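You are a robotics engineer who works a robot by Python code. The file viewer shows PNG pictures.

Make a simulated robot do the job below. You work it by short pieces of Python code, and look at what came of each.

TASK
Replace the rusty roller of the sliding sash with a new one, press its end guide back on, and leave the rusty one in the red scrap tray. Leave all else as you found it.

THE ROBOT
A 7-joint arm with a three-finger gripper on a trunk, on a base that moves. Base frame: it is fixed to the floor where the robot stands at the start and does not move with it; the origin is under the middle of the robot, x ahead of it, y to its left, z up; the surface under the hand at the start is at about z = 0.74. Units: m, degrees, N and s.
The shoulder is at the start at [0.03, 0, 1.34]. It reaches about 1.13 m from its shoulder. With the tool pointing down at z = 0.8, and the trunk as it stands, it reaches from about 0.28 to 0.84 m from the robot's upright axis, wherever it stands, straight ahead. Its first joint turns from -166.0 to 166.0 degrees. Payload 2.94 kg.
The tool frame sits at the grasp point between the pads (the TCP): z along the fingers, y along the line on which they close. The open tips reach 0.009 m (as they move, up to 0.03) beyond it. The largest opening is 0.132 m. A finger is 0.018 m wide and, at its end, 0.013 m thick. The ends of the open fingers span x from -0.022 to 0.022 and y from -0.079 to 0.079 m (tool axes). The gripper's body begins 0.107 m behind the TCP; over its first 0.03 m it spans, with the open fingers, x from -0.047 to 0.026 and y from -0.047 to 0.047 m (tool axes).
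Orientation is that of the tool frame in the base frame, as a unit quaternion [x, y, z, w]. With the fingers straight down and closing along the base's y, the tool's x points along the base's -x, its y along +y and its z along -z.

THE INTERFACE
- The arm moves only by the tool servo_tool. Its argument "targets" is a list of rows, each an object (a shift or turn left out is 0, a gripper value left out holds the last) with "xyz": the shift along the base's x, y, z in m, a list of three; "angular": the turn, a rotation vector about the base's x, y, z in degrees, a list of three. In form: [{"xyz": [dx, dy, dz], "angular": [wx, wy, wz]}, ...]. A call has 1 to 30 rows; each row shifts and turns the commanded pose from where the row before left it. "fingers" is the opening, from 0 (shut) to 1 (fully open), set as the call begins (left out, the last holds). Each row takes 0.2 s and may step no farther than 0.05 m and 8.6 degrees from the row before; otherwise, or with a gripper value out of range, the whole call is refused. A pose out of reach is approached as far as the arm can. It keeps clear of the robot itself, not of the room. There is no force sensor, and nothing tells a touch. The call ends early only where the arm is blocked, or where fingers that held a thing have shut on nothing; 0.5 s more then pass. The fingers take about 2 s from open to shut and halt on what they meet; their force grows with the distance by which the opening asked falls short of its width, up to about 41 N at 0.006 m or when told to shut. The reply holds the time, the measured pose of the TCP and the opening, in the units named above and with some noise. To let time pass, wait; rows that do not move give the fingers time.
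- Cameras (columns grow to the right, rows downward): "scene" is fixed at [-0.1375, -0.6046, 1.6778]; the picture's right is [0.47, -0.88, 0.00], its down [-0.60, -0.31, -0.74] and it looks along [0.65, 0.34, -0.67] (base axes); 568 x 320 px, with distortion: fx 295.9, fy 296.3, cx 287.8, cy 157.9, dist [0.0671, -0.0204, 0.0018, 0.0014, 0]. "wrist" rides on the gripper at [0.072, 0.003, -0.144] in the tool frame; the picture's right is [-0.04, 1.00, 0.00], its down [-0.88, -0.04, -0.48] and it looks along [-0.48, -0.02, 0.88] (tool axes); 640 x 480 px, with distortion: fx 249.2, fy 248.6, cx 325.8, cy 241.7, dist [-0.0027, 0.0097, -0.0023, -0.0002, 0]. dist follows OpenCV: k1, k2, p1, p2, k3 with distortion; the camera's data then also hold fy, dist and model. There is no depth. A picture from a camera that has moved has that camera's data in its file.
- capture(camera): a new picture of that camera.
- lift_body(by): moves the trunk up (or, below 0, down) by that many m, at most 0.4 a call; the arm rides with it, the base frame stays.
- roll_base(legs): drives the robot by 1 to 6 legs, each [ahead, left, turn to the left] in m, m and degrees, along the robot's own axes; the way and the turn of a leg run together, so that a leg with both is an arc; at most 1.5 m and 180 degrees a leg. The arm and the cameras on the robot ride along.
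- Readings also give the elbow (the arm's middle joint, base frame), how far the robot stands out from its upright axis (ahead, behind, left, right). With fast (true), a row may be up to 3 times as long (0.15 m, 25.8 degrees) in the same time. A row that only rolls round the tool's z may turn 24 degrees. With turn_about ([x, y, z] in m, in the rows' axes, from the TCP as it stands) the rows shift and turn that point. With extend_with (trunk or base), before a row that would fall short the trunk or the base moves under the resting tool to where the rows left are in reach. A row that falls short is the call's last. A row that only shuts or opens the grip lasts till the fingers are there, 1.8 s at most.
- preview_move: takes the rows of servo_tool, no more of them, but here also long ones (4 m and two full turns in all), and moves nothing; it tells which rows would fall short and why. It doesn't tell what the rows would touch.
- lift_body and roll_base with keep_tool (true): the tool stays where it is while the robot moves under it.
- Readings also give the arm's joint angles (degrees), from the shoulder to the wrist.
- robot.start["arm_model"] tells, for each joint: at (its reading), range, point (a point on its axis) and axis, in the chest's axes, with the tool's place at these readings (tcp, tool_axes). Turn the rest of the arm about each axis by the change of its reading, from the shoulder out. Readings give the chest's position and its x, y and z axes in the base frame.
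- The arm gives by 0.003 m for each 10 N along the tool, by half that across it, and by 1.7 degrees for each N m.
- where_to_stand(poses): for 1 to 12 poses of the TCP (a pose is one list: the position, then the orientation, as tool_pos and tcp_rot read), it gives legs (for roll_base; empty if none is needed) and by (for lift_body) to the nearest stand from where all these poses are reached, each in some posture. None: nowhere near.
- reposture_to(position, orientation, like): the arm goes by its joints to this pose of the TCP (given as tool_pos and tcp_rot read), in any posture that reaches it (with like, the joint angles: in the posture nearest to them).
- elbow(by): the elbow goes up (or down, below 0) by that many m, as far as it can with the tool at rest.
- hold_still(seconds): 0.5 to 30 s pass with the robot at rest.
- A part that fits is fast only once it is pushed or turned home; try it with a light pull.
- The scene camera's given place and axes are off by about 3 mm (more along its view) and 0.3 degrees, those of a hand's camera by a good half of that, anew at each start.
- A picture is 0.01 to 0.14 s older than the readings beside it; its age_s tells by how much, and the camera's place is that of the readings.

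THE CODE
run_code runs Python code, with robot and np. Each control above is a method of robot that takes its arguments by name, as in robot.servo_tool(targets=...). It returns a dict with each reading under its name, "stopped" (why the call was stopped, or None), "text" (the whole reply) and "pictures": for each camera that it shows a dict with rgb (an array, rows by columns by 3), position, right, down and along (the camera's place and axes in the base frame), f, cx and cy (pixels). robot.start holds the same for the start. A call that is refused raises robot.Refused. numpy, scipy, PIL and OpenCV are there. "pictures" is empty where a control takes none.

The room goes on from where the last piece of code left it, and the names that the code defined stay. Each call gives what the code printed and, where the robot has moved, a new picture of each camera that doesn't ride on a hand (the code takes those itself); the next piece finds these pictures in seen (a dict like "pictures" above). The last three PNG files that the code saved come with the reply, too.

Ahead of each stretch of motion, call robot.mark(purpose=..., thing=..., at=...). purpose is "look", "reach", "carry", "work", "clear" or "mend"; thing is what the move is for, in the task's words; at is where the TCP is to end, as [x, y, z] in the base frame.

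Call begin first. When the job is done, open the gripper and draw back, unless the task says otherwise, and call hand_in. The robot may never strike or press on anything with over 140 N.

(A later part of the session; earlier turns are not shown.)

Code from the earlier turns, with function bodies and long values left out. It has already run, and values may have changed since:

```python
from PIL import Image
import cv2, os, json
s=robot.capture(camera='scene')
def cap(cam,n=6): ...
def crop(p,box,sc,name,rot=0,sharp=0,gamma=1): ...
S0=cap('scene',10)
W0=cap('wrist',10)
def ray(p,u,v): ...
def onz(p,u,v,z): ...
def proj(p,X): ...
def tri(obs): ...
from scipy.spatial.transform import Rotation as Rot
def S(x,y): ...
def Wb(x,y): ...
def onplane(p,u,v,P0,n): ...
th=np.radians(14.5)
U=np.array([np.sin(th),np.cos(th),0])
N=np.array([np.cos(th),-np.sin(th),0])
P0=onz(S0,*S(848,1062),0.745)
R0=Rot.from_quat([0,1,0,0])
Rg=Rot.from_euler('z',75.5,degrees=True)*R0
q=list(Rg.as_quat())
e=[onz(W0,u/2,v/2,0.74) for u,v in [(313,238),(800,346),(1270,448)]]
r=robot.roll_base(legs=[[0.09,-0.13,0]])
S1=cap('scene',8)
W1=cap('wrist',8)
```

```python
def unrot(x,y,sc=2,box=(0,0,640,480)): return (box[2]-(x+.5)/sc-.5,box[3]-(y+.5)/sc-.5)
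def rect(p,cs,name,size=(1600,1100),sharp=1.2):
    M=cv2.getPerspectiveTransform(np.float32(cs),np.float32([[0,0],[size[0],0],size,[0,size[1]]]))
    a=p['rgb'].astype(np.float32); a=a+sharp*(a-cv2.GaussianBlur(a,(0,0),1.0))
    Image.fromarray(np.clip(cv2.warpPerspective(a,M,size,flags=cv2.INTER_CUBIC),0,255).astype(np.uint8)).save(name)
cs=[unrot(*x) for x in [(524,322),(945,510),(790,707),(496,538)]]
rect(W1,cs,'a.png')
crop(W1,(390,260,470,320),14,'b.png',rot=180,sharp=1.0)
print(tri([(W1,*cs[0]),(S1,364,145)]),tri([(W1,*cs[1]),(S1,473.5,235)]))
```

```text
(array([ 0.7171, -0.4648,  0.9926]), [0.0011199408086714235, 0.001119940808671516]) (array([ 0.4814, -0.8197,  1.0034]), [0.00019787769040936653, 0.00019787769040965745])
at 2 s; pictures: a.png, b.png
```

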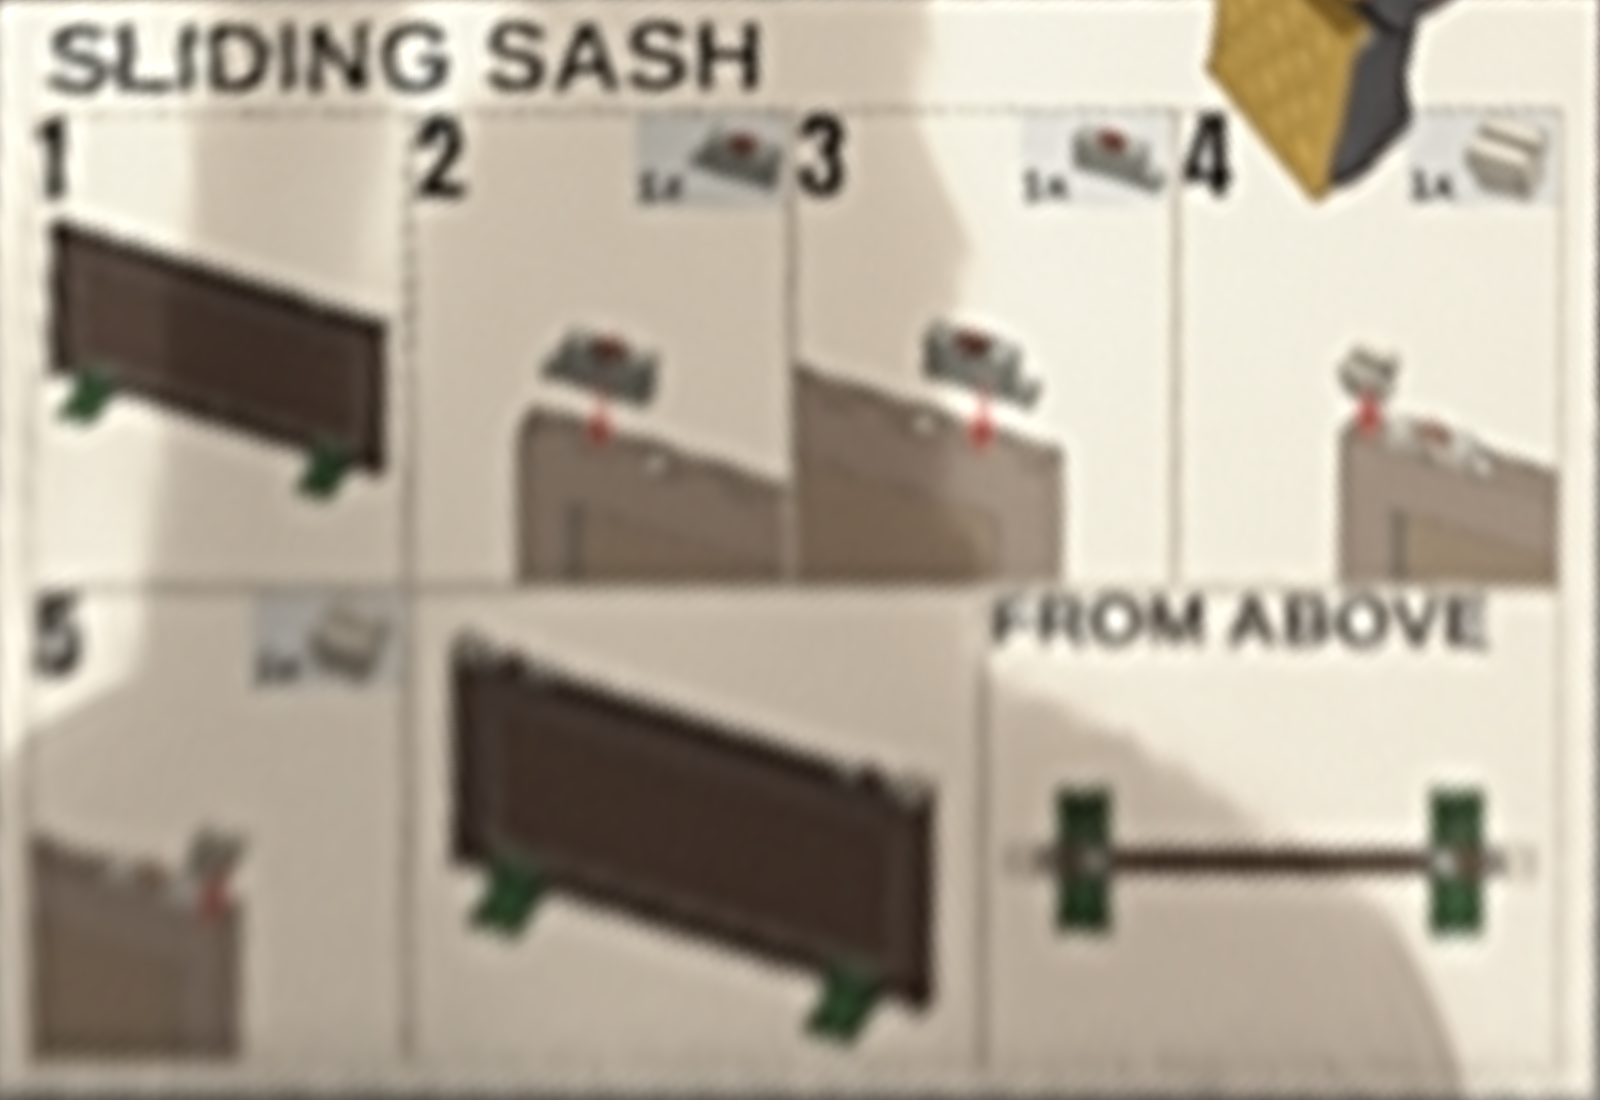

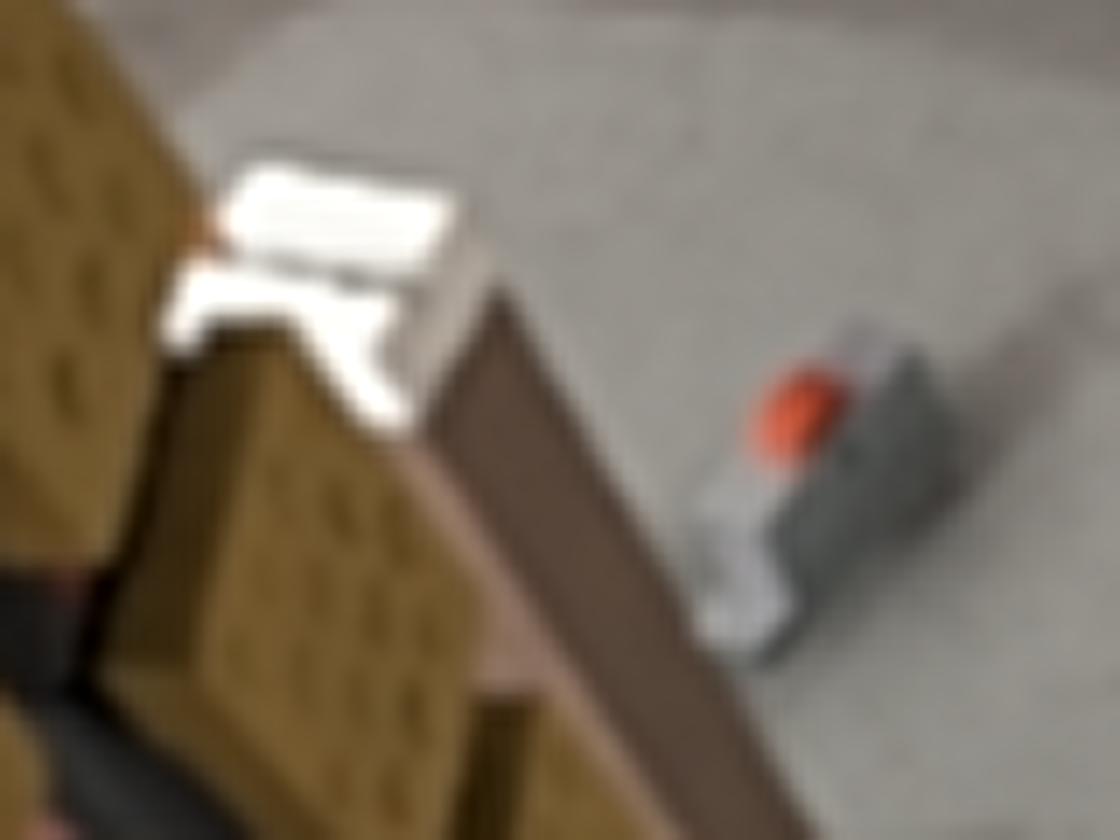

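```python
from scipy.spatial.transform import Slerp
from scipy.ndimage import gaussian_filter1d
last=r
def Ry(yaw): return Rot.from_euler('z',yaw,degrees=True)*R0
def cur(): return np.array(last['tool_pos']),Rot.from_quat(last['tcp_rot'])
def plan(pts,yaws,v=0.04,w=7.5,blend=0.0,start=None,nmin=2):
    # pts: via points and end; yaws: hand yaw at each; rounded corners, eased speed
    p0,Rc=start if start else cur()
    P=np.array([p0]+[np.array(p,float) for p in pts]); Rs=Rot.concatenate([Rc]+[y if isinstance(y,Rot) else Ry(y) for y in yaws])
    c=[max(np.linalg.norm(P[i+1]-P[i])/v,np.degrees((Rs[i+1]*Rs[i].inv()).magnitude())/w,1e-3) for i in range(len(P)-1)]
    T=np.r_[0,np.cumsum(c)]; tt=np.linspace(0,T[-1],1001)
    Q=np.stack([np.interp(tt,T,P[:,k]) for k in range(3)],1)
    if blend and len(P)>2:
        E=np.r_[2*Q[0]-Q[:0:-1],Q,2*Q[-1]-Q[-2::-1]]
        Q=gaussian_filter1d(E,blend/v/T[-1]*1000,axis=0)[1000:2001]
    n=max(nmin,int(np.ceil(T[-1]))+(2 if T[-1]>1 else 0))
    wt=np.minimum(1,np.minimum(np.arange(1,n+1),np.arange(n,0,-1))/3); s=np.r_[0,np.cumsum(wt)]/wt.sum()*T[-1]
    s=np.clip(s,0,T[-1])
    X=np.stack([np.interp(s,tt,Q[:,k]) for k in range(3)],1); RR=Slerp(T,Rs)(s)
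    return [dict(xyz=[float(a) for a in X[i+1]-X[i]],angular=[float(a) for a in (RR[i+1]*RR[i].inv()).as_rotvec(degrees=True)]) for i in range(n)],X
def show():
    p,Rc=cur(); print('t',last['time'],'pos',p,'UN',round(p@U,4),round(p@N,4),'ypr',(Rc*R0.inv()).as_euler('ZYX',degrees=True),'gap',last['finger_gap'],'stop',last['stopped'],'j',last['joint angles'])
def run(rows,gap=None,**k):
    global last
    if gap is not None: k['fingers']=float(gap/0.132)
    last=robot.servo_tool(targets=rows,**k); show(); return last
def go(pts,yaws,gap=None,**k):
    rows,X=plan(pts,yaws,**k); return run(rows,gap)
print(s.keys(), r['tool_pos'], r['tcp_rot'])
rows,X=plan([[0.575,-0.385,1.135]],[35]); print(len(rows),robot.preview_move(targets=rows)['text'])
robot.mark(purpose='reach',thing='end guide of the rusty roller',at=[0.637,-0.355,1.055])
run(rows,gap=0.10); print(last['text'])
W2=cap('wrist',8); crop(W2,(0,0,640,480),2,'a.png',rot=180,sharp=0.8)
```

```text
dict_keys(['stopped', 'text', 'taken', 'pictures']) [0.3963, -0.5586, 1.2284] [-0.001, 1.0, 0.0, -0.001]
9 every row is in reach
t 4.3 pos [ 0.576  -0.3839  1.1338] UN -0.2275 0.6538 ypr [34.6603  0.2187  0.0682] gap 0.0999 stop None j [29.2, 10.7, 31.6, 98.3, -0.1, 39.5, -63.9]
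time: 4.3
tool_pos: [0.576, -0.3839, 1.1338]
tcp_rot: [-0.298, 0.955, 0.0, -0.002]
finger_gap: 0.0999
joint angles: [29.2, 10.7, 31.6, 98.3, -0.1, 39.5, -63.9]
elbow: [0.3154, -0.2378, 1.6981]
joints allow a turn about the tool's z of: [230.0, -100.0]
trunk travel left (down, up): [-0.404, 0.136]
robot x, y, heading: [0.0899, -0.1308, 0.1]
stands out: [0.553, 0.28, 0.272, 0.316]
chest position: [0.0957, -0.1319, 1.3395]
chest axes: [[1.0, -0.0007, -0.0041], [0.0007, 1.0, 0.001], [0.0041, -0.001, 1.0]]
at 4 s; pictures: scene, a.png
```

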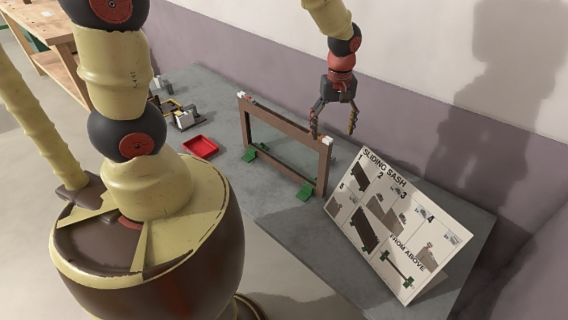

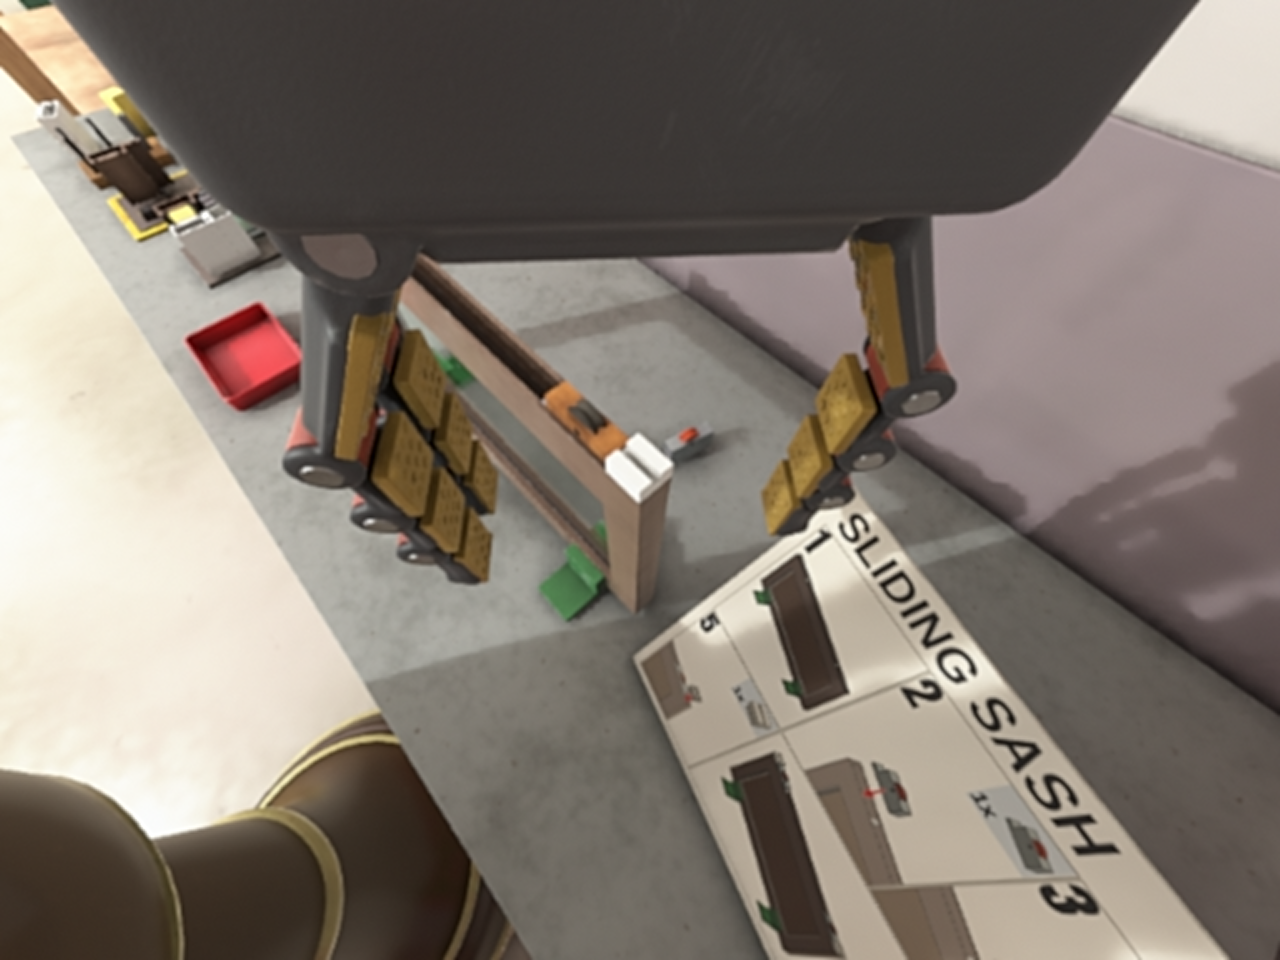

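```python
W2['tcp']=cur()
crop(W2,(275,215,380,300),14,'a.png',rot=180,sharp=0.8,gamma=1.3)
crop(W2,(90,0,330,220),6,'b.png',rot=180+70,sharp=1.0)
```

```text
at 4 s; pictures: a.png, b.png
```

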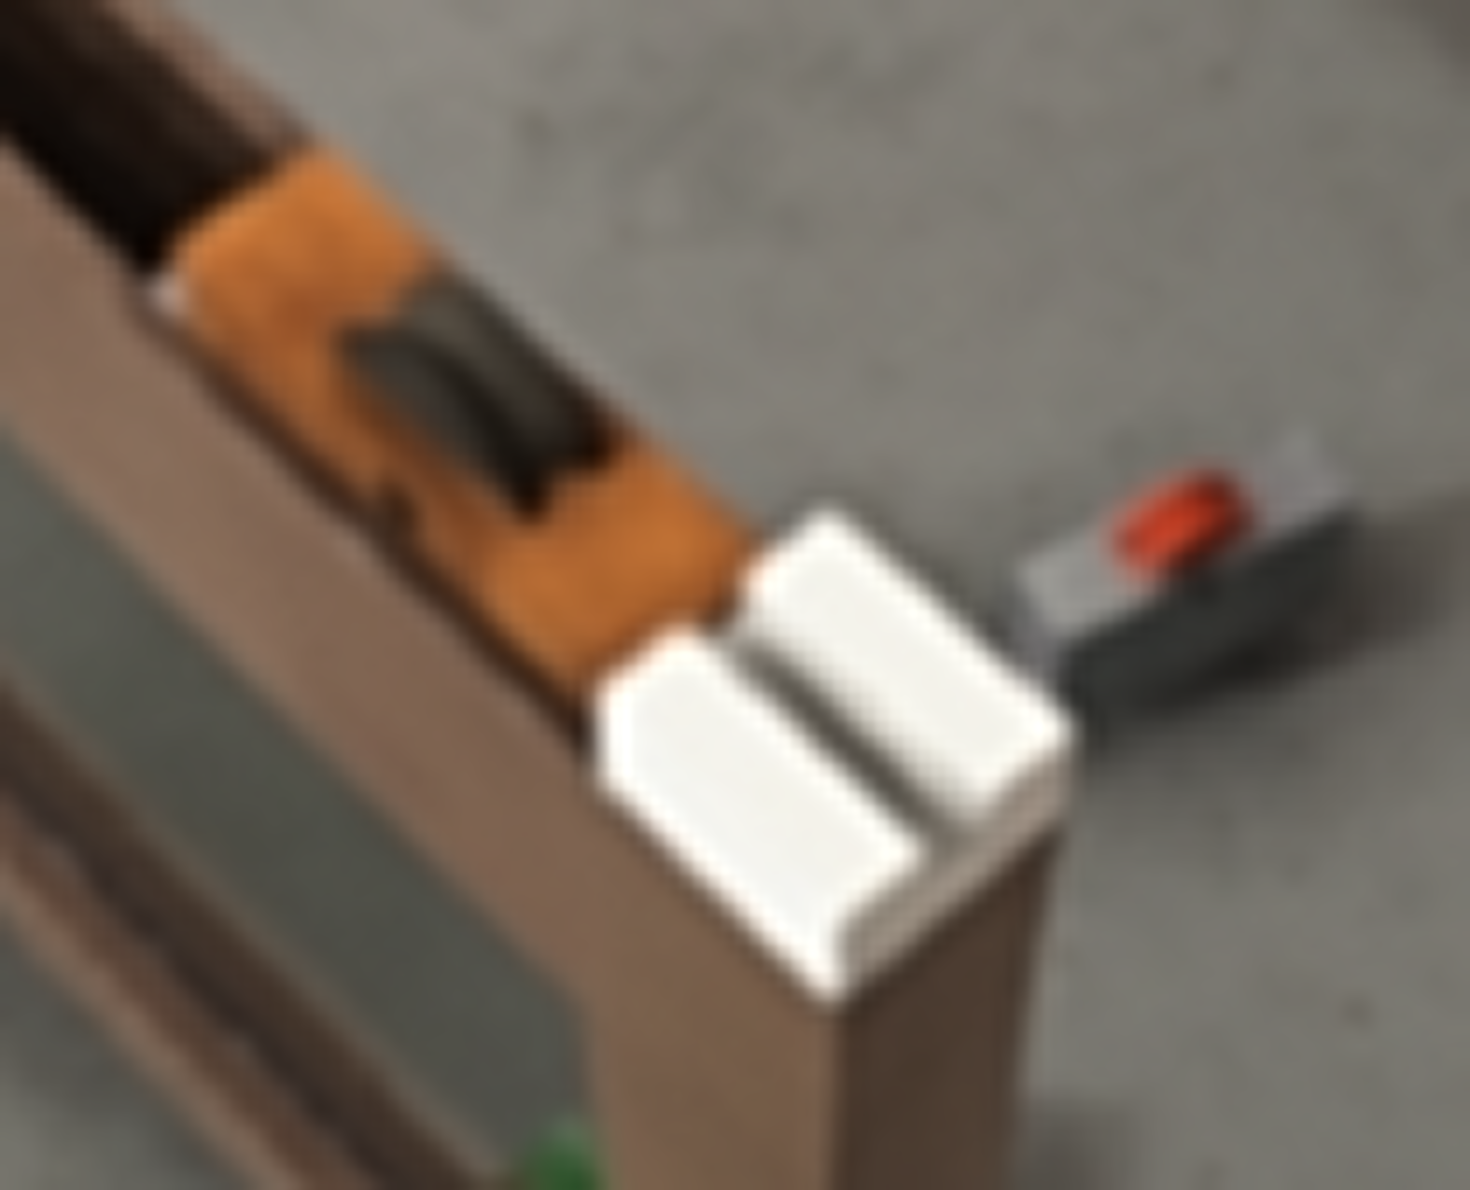

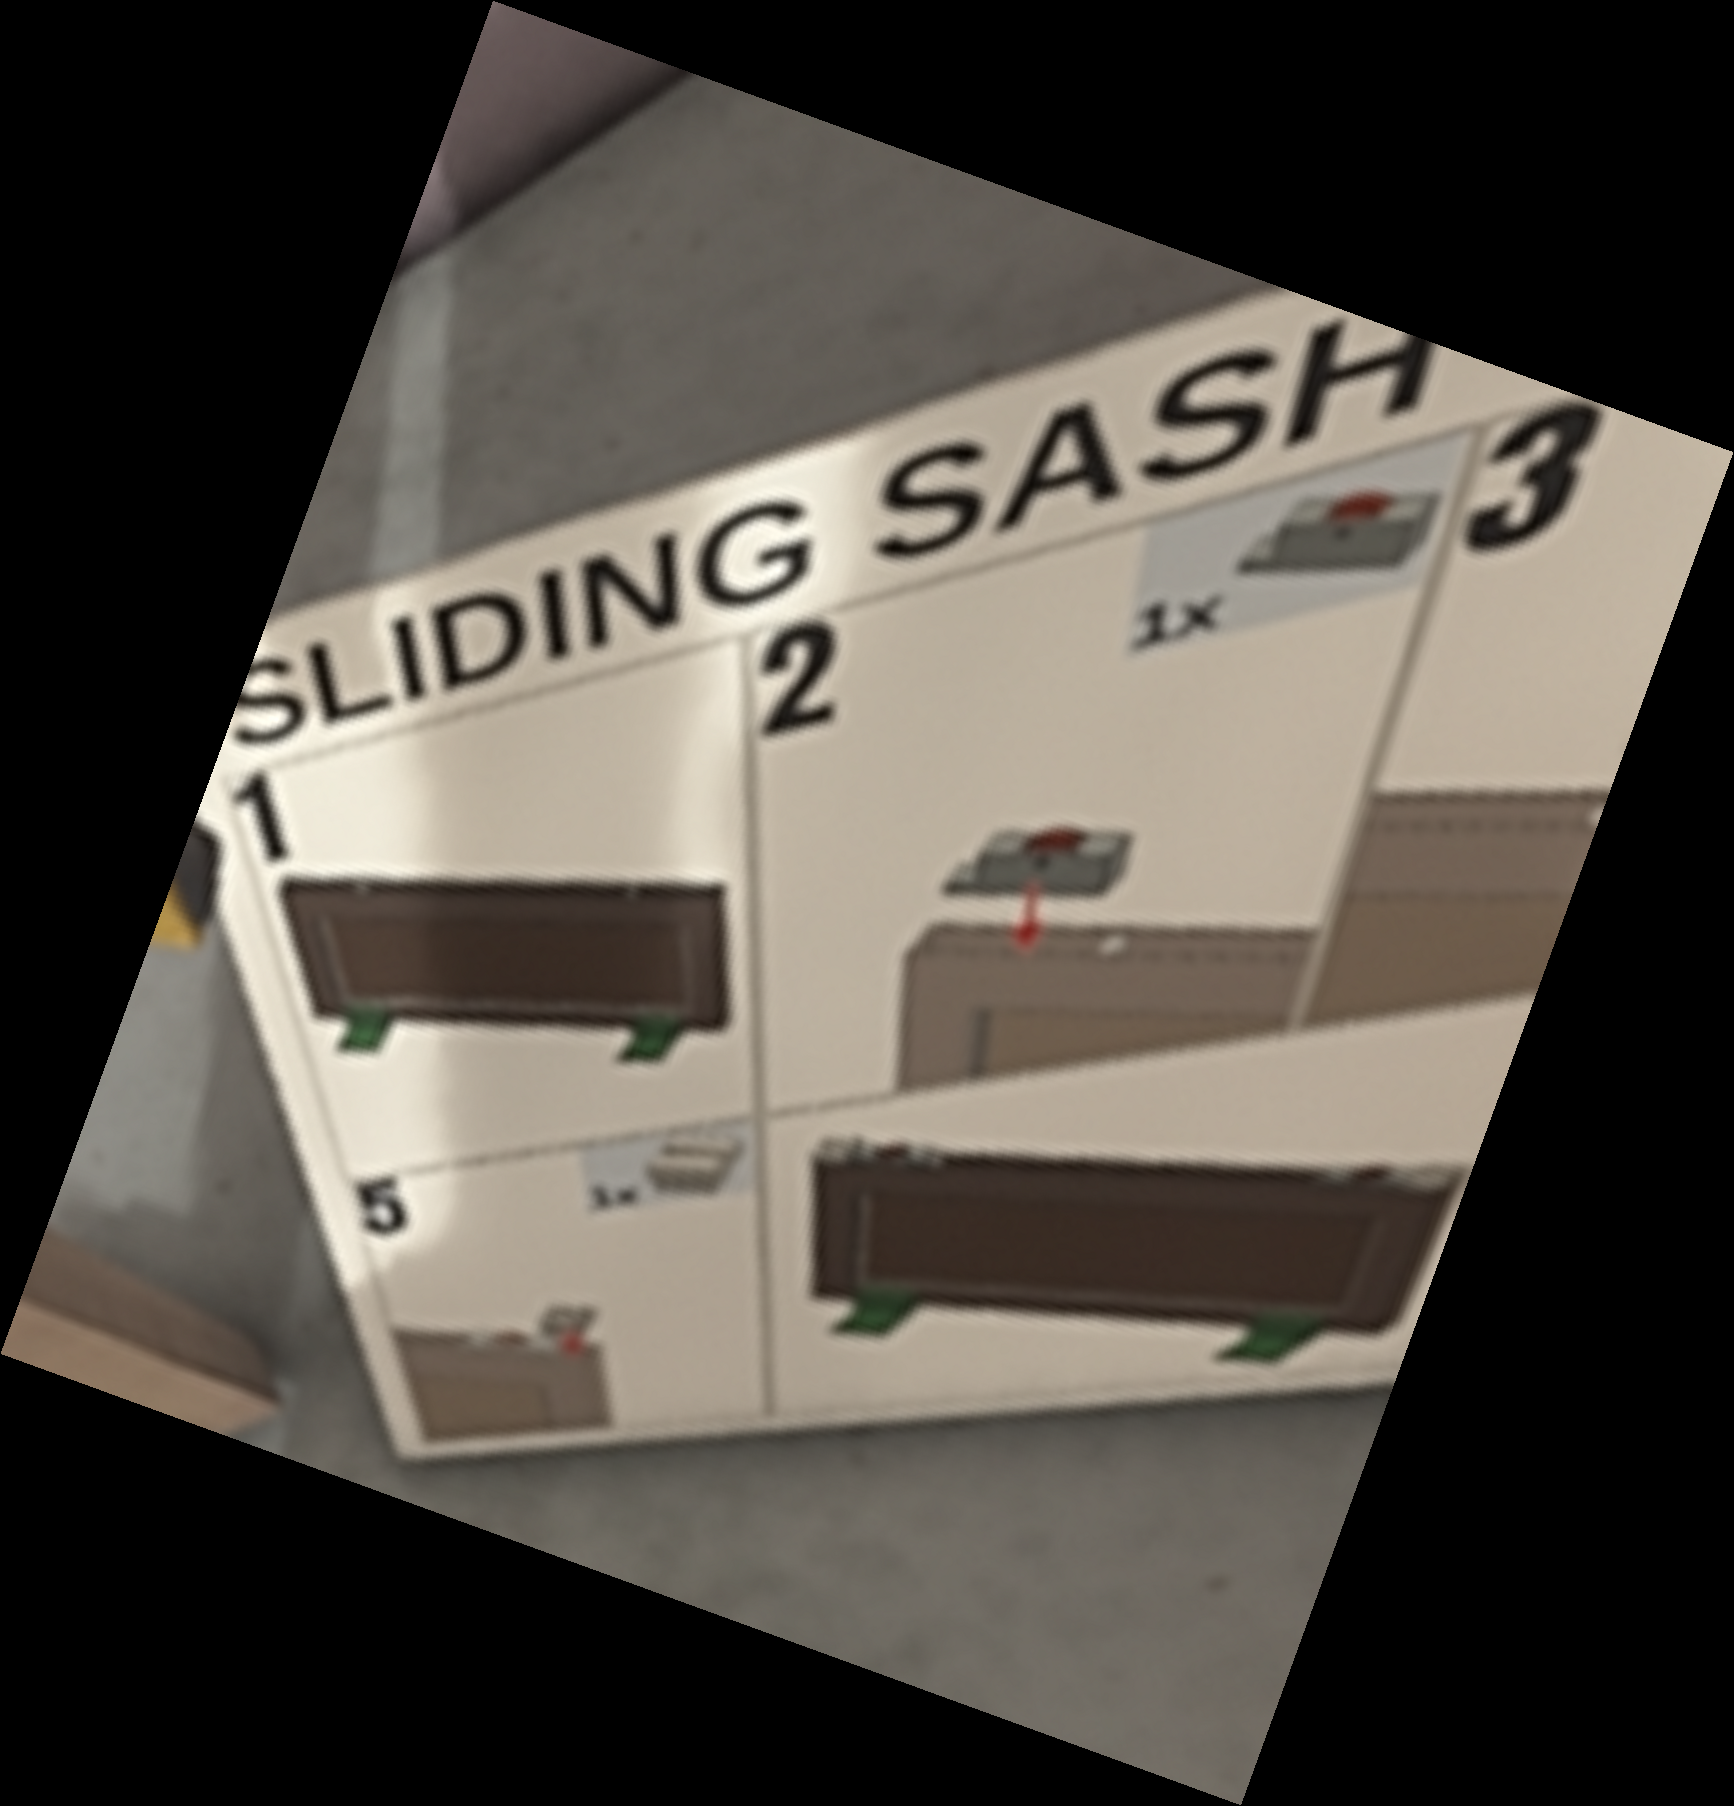

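```python
A2=lambda x,y:(W2,*unrot(x,y,14,(275,215,380,300)))
A1=lambda x,y:(W1,*unrot(x,y,14,(390,260,470,320)))
A0=lambda x,y:(W0,*unrot(x,y,16,(350,315,430,360)))
def un(X): return np.array([X@U,X@N,X[2]])
for n,o in dict(FRB=[A2(832,1003),A1(410,438),A0(1058,516)],FRT=[A2(835,925),A1(365,362),A0(1050,395)],BRT=[A2(1078,722),A1(458,195),A0(1100,268)],BLT=[A2(828,508),A1(255,162),A0(868,235)],FLB=[A2(598,778),A0(830,487)],FLT=[A2(597,692),A1(165,335),A0(812,365)]).items():
    X,e=tri(o); print(n,X,un(X),np.round(e,4))
X,e=tri([A2(1180,520),A1(798,412)]);print('newwheel',X,e)
X,e=tri([A2(1358,490),A1(912,340)]);print('newcorner',X,e)
X,e=tri([A2(1058,648),A1(765,522)]);print('newcorner',X,e)
X,e=tri([A2(395,510),A0(602,398)]);print('axle',X,un(X),e)
X,e=tri([A2(168,297),A0(368,368)]);print('mark',X,un(X),e)
X,e=tri([A2(312,145),A0(405,222)]);print('roller back corner',X,un(X),e)
a=onz(W0,*Wb(1422,340),1.022);b=onz(W0,*Wb(130,143),1.022);print(a,b,np.degrees(np.arctan2(*(b-a)[:2])))
```

```text
FRB [ 0.6174 -0.3669  1.025 ] [-0.2006  0.6896  1.025 ] [0.0021 0.0015 0.0024]
FRT [ 0.6152 -0.3687  1.044 ] [-0.2029  0.6879  1.044 ] [0.0027 0.0025 0.0025]
BRT [ 0.6427 -0.374   1.0404] [-0.2012  0.7159  1.0404] [0.0019 0.0008 0.0017]
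BLT [ 0.65   -0.3464  1.0399] [-0.1726  0.716   1.0399] [0.0014 0.001  0.0009]
FLB [ 0.6259 -0.3393  1.0239] [-0.1718  0.6909  1.0239] [0.0017 0.0017]
FLT [ 0.6239 -0.341   1.0411] [-0.1739  0.6894  1.0411] [0.0021 0.0031 0.0021]
newwheel [ 0.8394 -0.3068  0.7598] [0.0005948258729360087, 0.0005948258729361105]
newcorner [ 0.8643 -0.3288  0.7548] [0.00041098821973072156, 0.0004109882197306048]
newcorner [ 0.8029 -0.3045  0.7659] [0.002345192915109302, 0.002345192915109202]
axle [ 0.6355 -0.3124  1.0304] [-0.1433  0.6934  1.0304] [0.00132636066780061, 0.0013263606678005236]
mark [ 0.6433 -0.2826  1.0297] [-0.1126  0.6935  1.0297] [0.0015051845490290775, 0.0015051845490291146]
roller back corner [ 0.6584 -0.2883  1.0386] [-0.1142  0.7096  1.0386] [0.0012648374063757354, 0.0012648374063757358]
[ 0.6222 -0.3706  1.022 ] [0.7403 0.0913 1.022 ] 14.350227073758894
at 4 s; pictures: none, as the robot has not moved
```

```python
def P(u,n,z): return u*U+n*N+np.array([0,0,z])
go([P(-0.187,0.703,1.088)],[75.6],gap=0.048,w=10)
W3=cap('wrist',8); W3['tcp']=cur()
crop(W3,(0,0,640,480),2,'a.png',rot=180,sharp=0.8)
crop(W3,(260,170,390,300),10,'b.png',rot=180,sharp=0.8,gamma=1.3)
```

```text
t 6.9 pos [ 0.6329 -0.3574  1.0912] UN -0.1876 0.7022 ypr [75.6197 -0.3419 -0.1202] gap 0.0482 stop None j [24.1, 18.3, 32.1, 91.9, 0.7, 37.5, -100.4]
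at 7 s; pictures: scene, a.png, b.png
```

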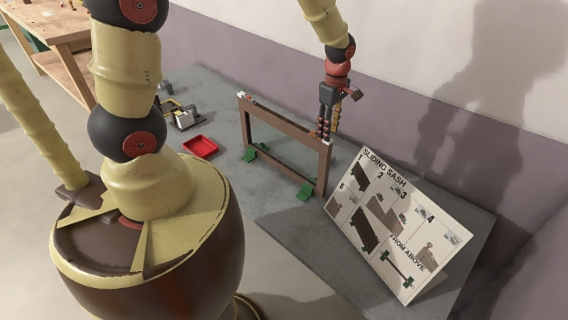

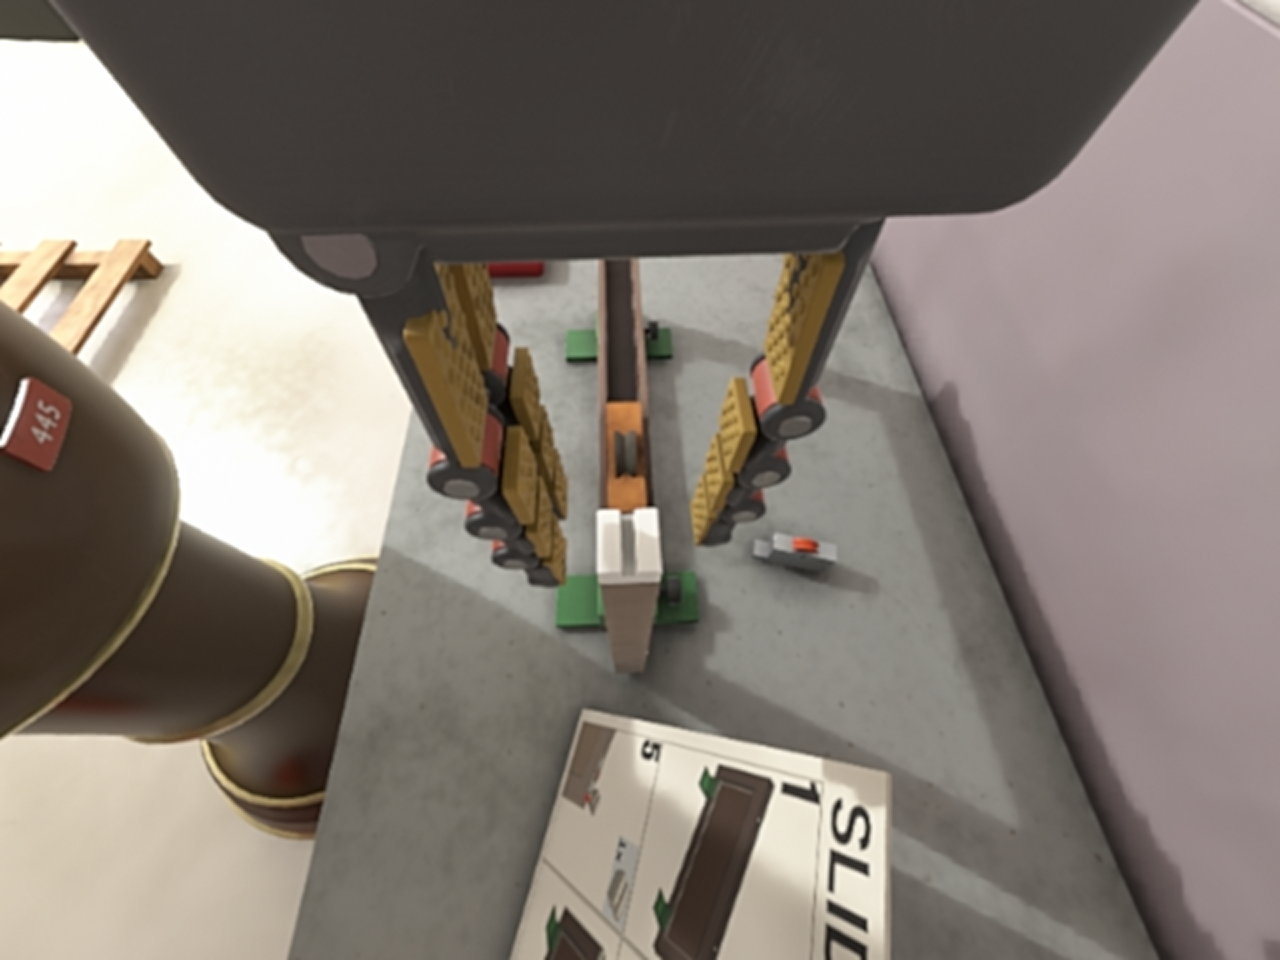

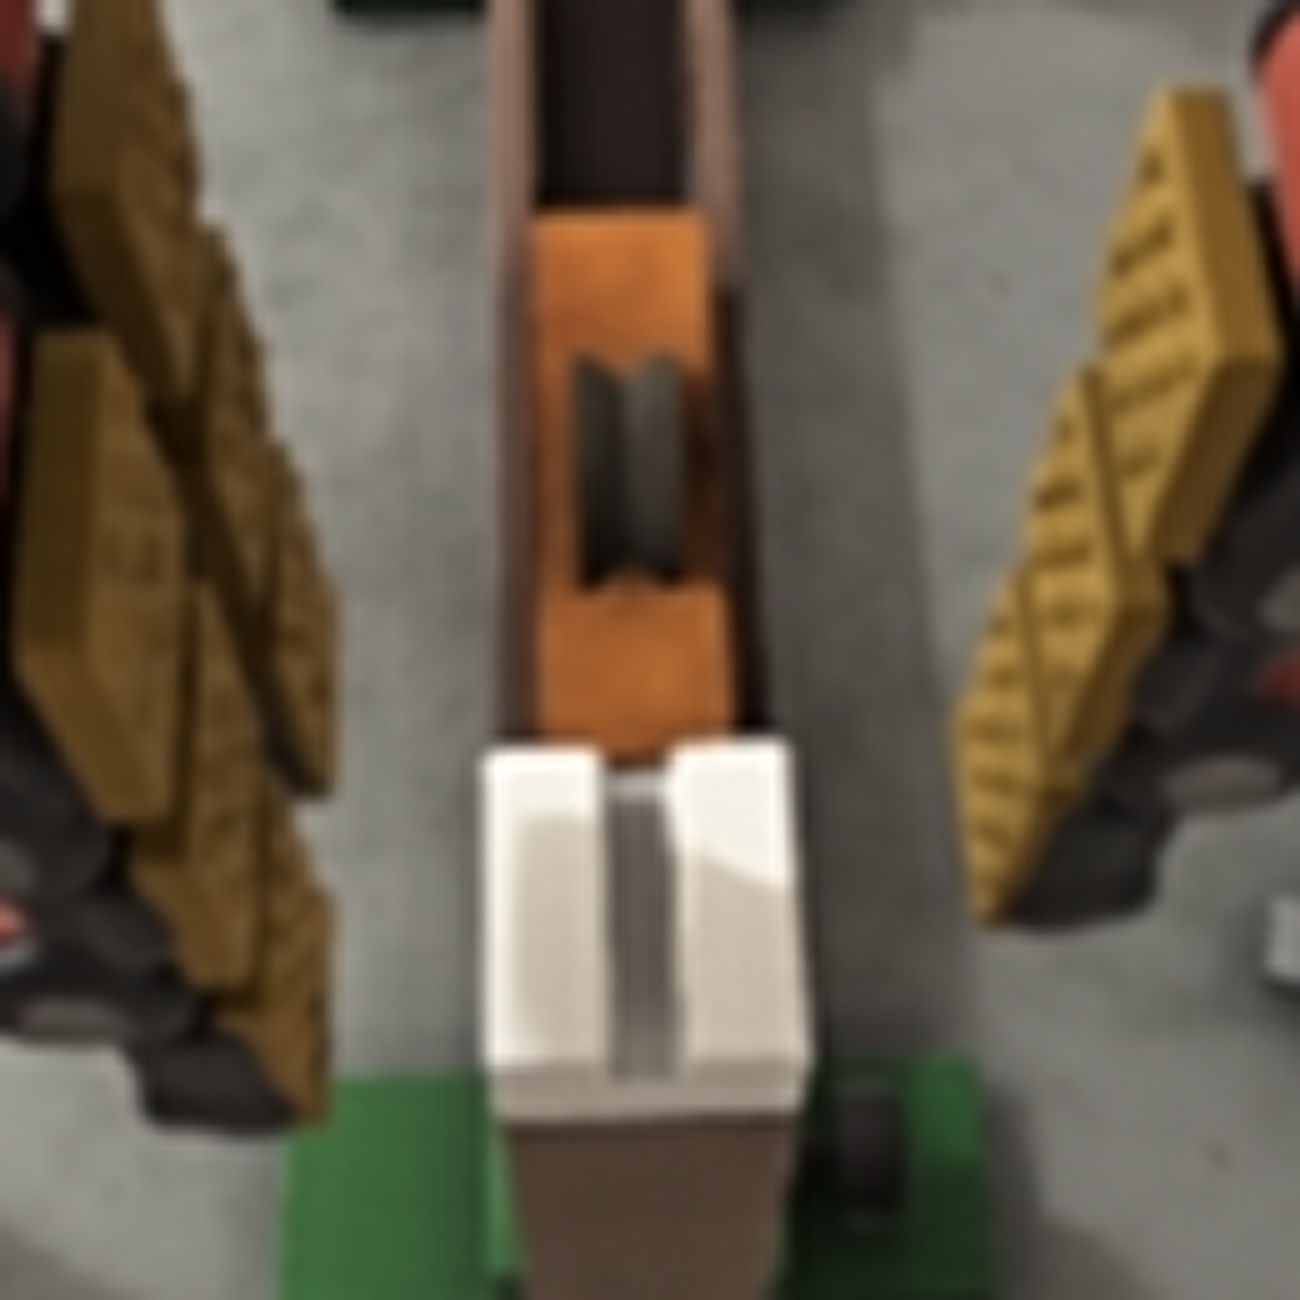

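```python
ps=[robot.capture(camera='wrist')['pictures']['wrist'] for i in range(6)]
print(np.array([p['position'] for p in ps]),np.array([p['along'] for p in ps]))
W0['tcp']=(np.array(robot.start['tool_pos']),Rot.from_quat(robot.start['tcp_rot'])); W1['tcp']=(np.array(r['tool_pos']),Rot.from_quat(r['tcp_rot']))
for W in (W0,W1,W2,W3):
    p,Rc=W['tcp']; print(Rc.inv().apply(W['position']-p),Rc.inv().apply(W['right']),Rc.inv().apply(W['along']))
A3=lambda x,y:(W3,*unrot(x,y,10,(260,170,390,300)))
for n,o in dict(FRB=[A2(832,1003),A3(497,1122)],FRT=[A2(835,925),A3(487,1066)],BRT=[A2(1078,722),A3(810,1056)],BLT=[A2(828,508),A3(790,738)],FLT=[A2(597,692),A3(483,748)],rollB=[A2(312,145),A3(705,210)],rollF=[A2(178,240),A3(530,213)]).items():
    X,e=tri(o); print(n,un(X),np.round(e,4),un(onz(*o[1],1.041)))
p,Rc=W3['tcp']
for uv,y in [((325,1125),.024),((330,895),.024),((330,795),.024),((338,600),.024),((982,922),-.024),((952,720),-.024)]:
    o,d=ray(*A3(*uv)); o=Rc.inv().apply(o-p); d=Rc.inv().apply(d)
    print(o+d*(y-o[1])/d[1], o+d*(0.028-o[2])/d[2])
```

```text
[[ 0.6114 -0.4268  1.2331]
 [ 0.6114 -0.4268  1.2331]
 [ 0.6114 -0.4268  1.2331]
 [ 0.6114 -0.4268  1.2331]
 [ 0.6114 -0.4268  1.2331]
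 [ 0.6114 -0.4268  1.2331]] [[ 0.1393  0.4589 -0.8775]
 [ 0.1393  0.4589 -0.8775]
 [ 0.1393  0.4589 -0.8775]
 [ 0.1393  0.4589 -0.8775]
 [ 0.1393  0.4589 -0.8775]
 [ 0.1393  0.4589 -0.8775]]
[ 0.0706  0.0013 -0.1433] [-0.045   0.999  -0.0015] [-0.4762 -0.0202  0.8791]
[ 0.0701  0.0025 -0.1436] [-0.0463  0.9989 -0.0014] [-0.4752 -0.0207  0.8797]
[ 0.0721  0.0018 -0.1435] [-0.0415  0.9991 -0.0028] [-0.4755 -0.0173  0.8795]
[ 0.0717  0.0033 -0.1423] [-0.0436  0.999  -0.0019] [-0.4739 -0.0191  0.8804]
FRB [-0.1993  0.6896  1.0274] [0.0001 0.0001] [-0.2035  0.6902  1.041 ]
FRT [-0.1992  0.6895  1.0415] [0.0001 0.0001] [-0.1989  0.6895  1.041 ]
BRT [-0.1998  0.715   1.0426] [0.0001 0.0001] [-0.1992  0.7151  1.041 ]
BLT [-0.1713  0.7155  1.0406] [0.0002 0.0002] [-0.1713  0.7155  1.041 ]
FLT [-0.1723  0.6896  1.043 ] [0.0002 0.0002] [-0.1712  0.6895  1.041 ]
rollB [-0.1097  0.7119  1.034 ] [0.0003 0.0003] [-0.1154  0.7114  1.041 ]
rollF [-0.1136  0.6946  1.0395] [0.0002 0.0002] [-0.115   0.6946  1.041 ]
[0.0199 0.024  0.036 ] [0.0222 0.0231 0.028 ]
[0.0018 0.024  0.0368] [0.0053 0.023  0.028 ]
[-0.006   0.024   0.0357] [-0.0027  0.0231  0.028 ]
[-0.025   0.024   0.0392] [-0.019   0.0227  0.028 ]
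[ 0.0096 -0.024   0.0275] [ 0.0094 -0.0241  0.028 ]
[-0.0079 -0.024   0.0305] [-0.0067 -0.0236  0.028 ]
at 7 s; pictures: none, as the robot has not moved
```

```python
cT=np.array([0.0717,0.0027,-0.1437])
rt=np.array([-0.0435,0.999,-0.0017]); al=np.array([-0.4750,-0.0192,0.8798]); al/=np.linalg.norm(al); rt-=al*(rt@al); rt/=np.linalg.norm(rt)
CT=np.stack([rt,np.cross(al,rt),al],1)
def tcpw(W):
    Rc=Rot.from_matrix(np.stack([W['right'],W['down'],W['along']],1)@CT.T); return W['position']-Rc.apply(cT),Rc
def ypr(Rc): return (Ry(75.5).inv()*Rc).as_rotvec(degrees=True)
def pw(W):
    p,Rc=tcpw(W); print('cam-tcp',p,un(p),(Rc*R0.inv()).as_euler('ZYX',degrees=True))
for W in (W0,W1,W2,W3): pw(W); print('  read',W['tcp'][0])
def look(n=6):
    W=cap('wrist',n); W['tcp']=cur(); W['gap']=last['finger_gap']; pw(W); return W
go([P(-0.1855,0.7024,1.059)],[75.6],start=tcpw(W3),v=0.015)
W4=look(); BX=(250,160,400,310)
crop(W4,BX,9,'a.png',rot=180,sharp=0.8,gamma=1.3)
S4=cap('scene',8); crop(S4,(300,110,350,160),20,'b.png',sharp=0.8)
```

```text
cam-tcp [ 0.3085 -0.4294  1.2288] [-0.3385  0.4062  1.2288] [ 0.0268  0.0329 -0.0141]
  read [ 0.3072 -0.4279  1.2291]
cam-tcp [ 0.398  -0.559   1.2283] [-0.4416  0.5252  1.2283] [-0.0439  0.0945 -0.0172]
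  read [ 0.3963 -0.5586  1.2284]
cam-tcp [ 0.5761 -0.3846  1.1337] [-0.2281  0.654   1.1337] [34.7776  0.1857  0.1307]
  read [ 0.576  -0.3839  1.1338]
cam-tcp [ 0.6323 -0.3574  1.0897] [-0.1877  0.7016  1.0897] [75.6089 -0.271  -0.1052]
  read [ 0.6329 -0.3574  1.0912]
t 8.6 pos [ 0.6334 -0.354   1.0586] UN -0.1841 0.7019 ypr [75.7096 -0.1406  0.1809] gap 0.0482 stop None j [23.8, 20.9, 33.3, 90.8, 0.3, 34.8, -99.7]
cam-tcp [ 0.6341 -0.3574  1.0586] [-0.1873  0.7034  1.0586] [75.729  -0.0782  0.0886]
at 9 s; pictures: scene, a.png, b.png
```

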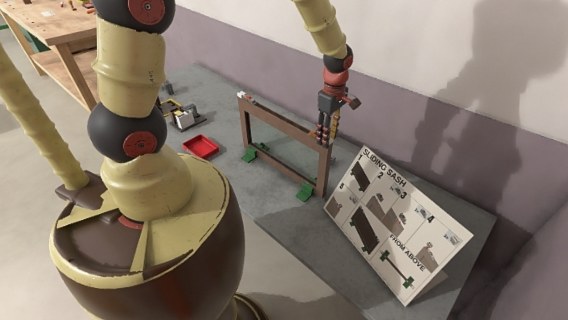

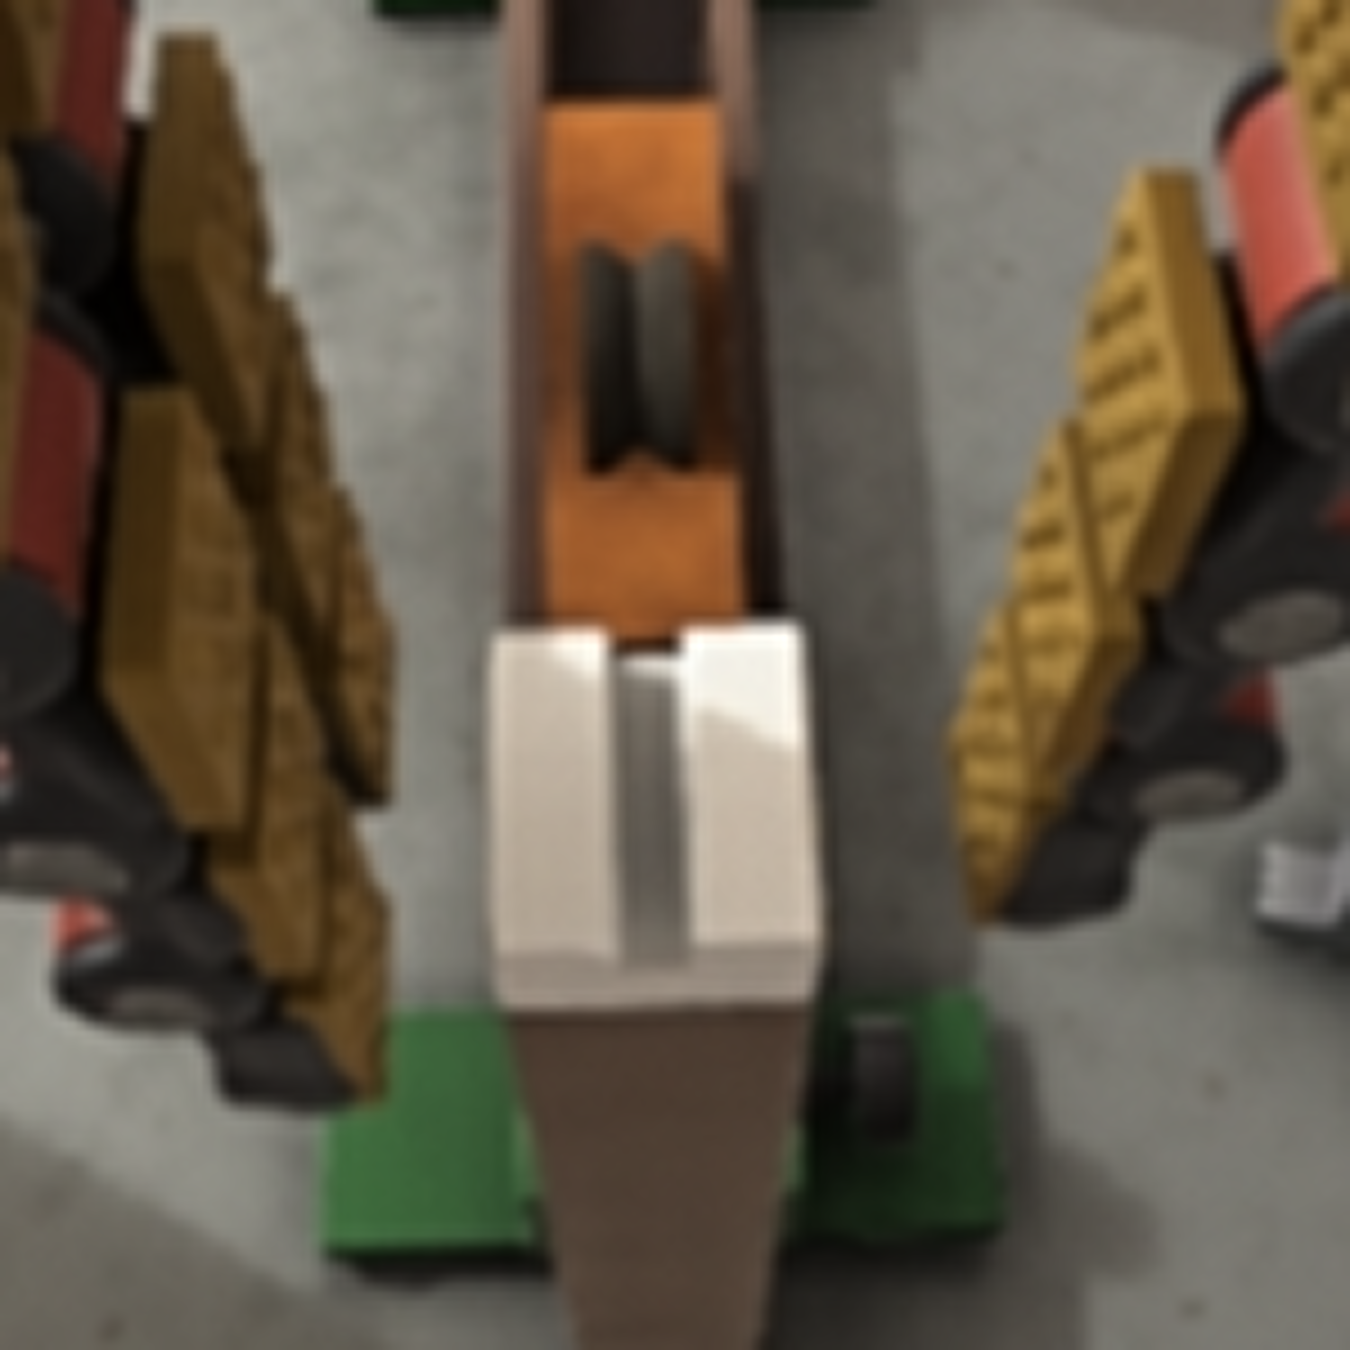

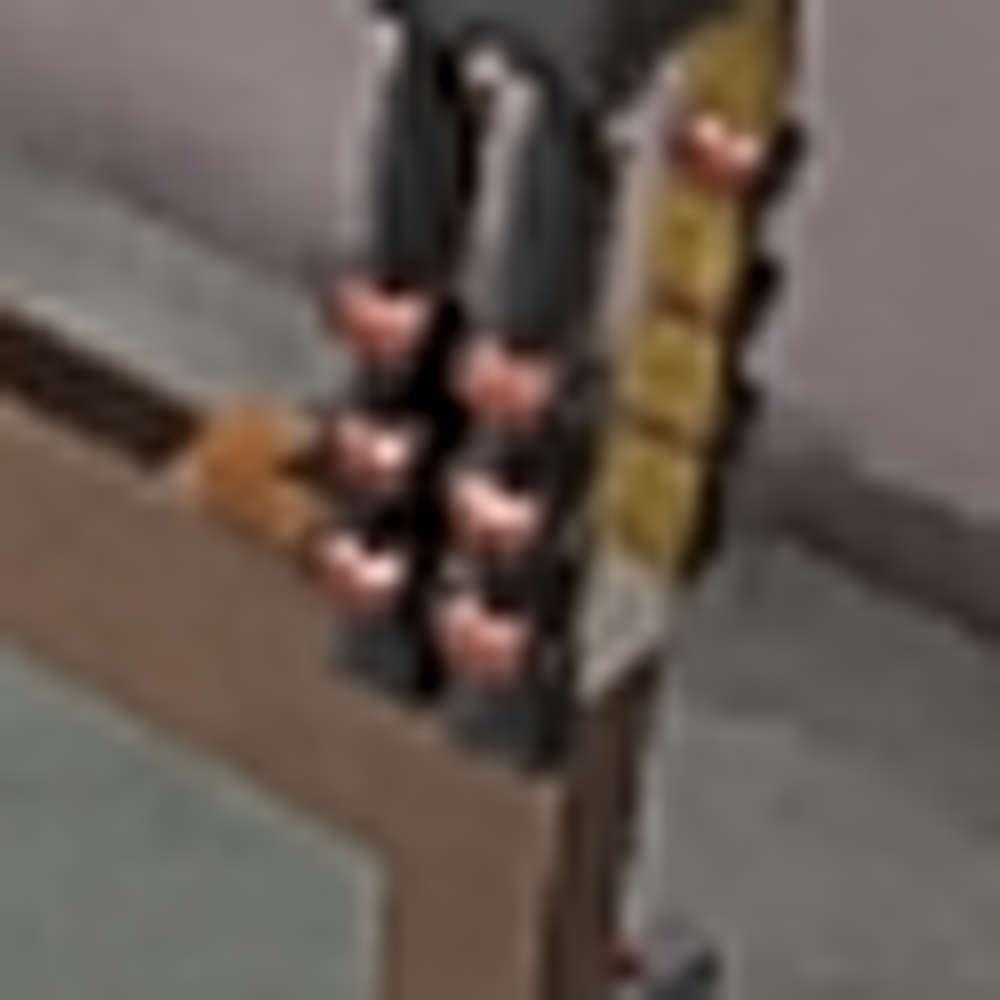

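```python
def toolcam(W):
    q=dict(W); q['position']=cT; q['right'],q['down'],q['along']=CT.T; return q
def B(W,x,y): return (toolcam(W),*unrot(x,y,9,BX))
for z in (0.014,0.016,0.018,0.020):
    c=np.array([onz(*B(W4,*xy),z) for xy in [(493,630),(803,621),(494,948),(825,938)]]); print(z,c.mean(0),'w',c[0,1]-c[1,1],c[2,1]-c[3,1],'l',c[2,0]-c[0,0],c[3,0]-c[1,0])
for z in (0.030,0.032,0.034):
    c=np.array([onz(*B(W4,*xy),z) for xy in [(502,1008),(815,1000)]]); print(z,c.mean(0),c[0,1]-c[1,1])
A4=lambda x,y:(W4,*unrot(x,y,9,BX))
for n,o in dict(FRB=[A2(832,1003),A3(497,1122),A4(502,1008)],FRT=[A2(835,925),A3(487,1066),A4(494,948)],BRT=[A2(1078,722),A3(810,1056),A4(825,938)],BLT=[A2(828,508),A3(790,738),A4(803,621)],FLT=[A2(597,692),A3(483,748),A4(493,630)]).items():
    X,e=tri(o); print(n,un(X),np.round(e,4))
W4b=look()
```

```text
0.014 [0.0013 0.0006 0.014 ] w 0.024690635312910856 0.024480081181023385 l 0.02664008319062093 0.026656275229701945
0.016 [0.0004 0.0006 0.016 ] w 0.025003769559111377 0.024790545114834715 l 0.026977940935587565 0.02699433832709828
0.018 [-0.0005  0.0005  0.018 ] w 0.02531690380531189 0.025101009048646043 l 0.02731579868055424 0.027332401424494647
0.02 [-0.0014  0.0005  0.02  ] w 0.025630038051512406 0.025411472982457373 l 0.027653656425520888 0.027670464521890974
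0.03 [0.0139 0.0008 0.03  ] 0.025146758845543682
0.032 [0.0133 0.0008 0.032 ] 0.025436301261727256
0.034 [0.0126 0.0008 0.034 ] 0.025725843677910837
FRB [-0.1995  0.6898  1.0266] [0.0005 0.0003 0.0008]
FRT [-0.1992  0.6899  1.0401] [0.0003 0.0007 0.0009]
BRT [-0.2     0.7152  1.0419] [0.0003 0.0006 0.0009]
BLT [-0.1714  0.7158  1.0395] [0.0004 0.0007 0.0011]
FLT [-0.172   0.69    1.0411] [0.0004 0.0009 0.0011]
cam-tcp [ 0.6341 -0.3574  1.0586] [-0.1873  0.7034  1.0586] [75.729  -0.0782  0.0886]
at 9 s; pictures: none, as the robot has not moved
```

```python
CMD=P(-0.1855,0.7024,1.059); YAW=75.6
def mv(pts,yaws=None,gap=None,**k):
    global CMD,YAW
    if yaws is None: yaws=[YAW]*len(pts)
    rr=go(pts,yaws,gap=gap,start=(CMD,YAW if isinstance(YAW,Rot) else Ry(YAW)),**k); CMD=np.array(pts[-1],float); YAW=yaws[-1]; print('cmd',un(CMD),YAW); return rr
def grip(g): return run([dict(xyz=[0,0,0])],gap=g)
G0=P(-0.1855,0.7016,1.059)
mv([G0],gap=0,nmin=2)
print(last['text'])
W5=look(); crop(W5,BX,9,'a.png',rot=180,sharp=0.8,gamma=1.0)
```

```text
t 10.2 pos [ 0.6336 -0.3545  1.0604] UN -0.1846 0.7022 ypr [75.6192 -0.05    0.2513] gap 0.026 stop None j [23.7, 20.9, 33.4, 90.9, 0.0, 34.9, -99.3]
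cmd [-0.1855  0.7016  1.059 ] 75.6
time: 10.2
tool_pos: [0.6336, -0.3545, 1.0604]
tcp_rot: [-0.613, 0.79, 0.002, -0.001]
finger_gap: 0.026
joint angles: [23.7, 20.9, 33.4, 90.9, 0.0, 34.9, -99.3]
elbow: [0.3778, -0.2494, 1.6479]
joints allow a turn about the tool's z of: [270.0, -70.0]
trunk travel left (down, up): [-0.404, 0.136]
robot x, y, heading: [0.0899, -0.1308, 0.1]
stands out: [0.609, 0.28, 0.272, 0.319]
chest position: [0.0945, -0.1319, 1.3388]
chest axes: [[1.0, -0.0007, -0.0042], [0.0007, 1.0, 0.0009], [0.0042, -0.0009, 1.0]]
cam-tcp [ 0.6328 -0.3569  1.059 ] [-0.1871  0.702   1.059 ] [75.6389 -0.0563  0.2545]
at 10 s; pictures: scene, a.png
```

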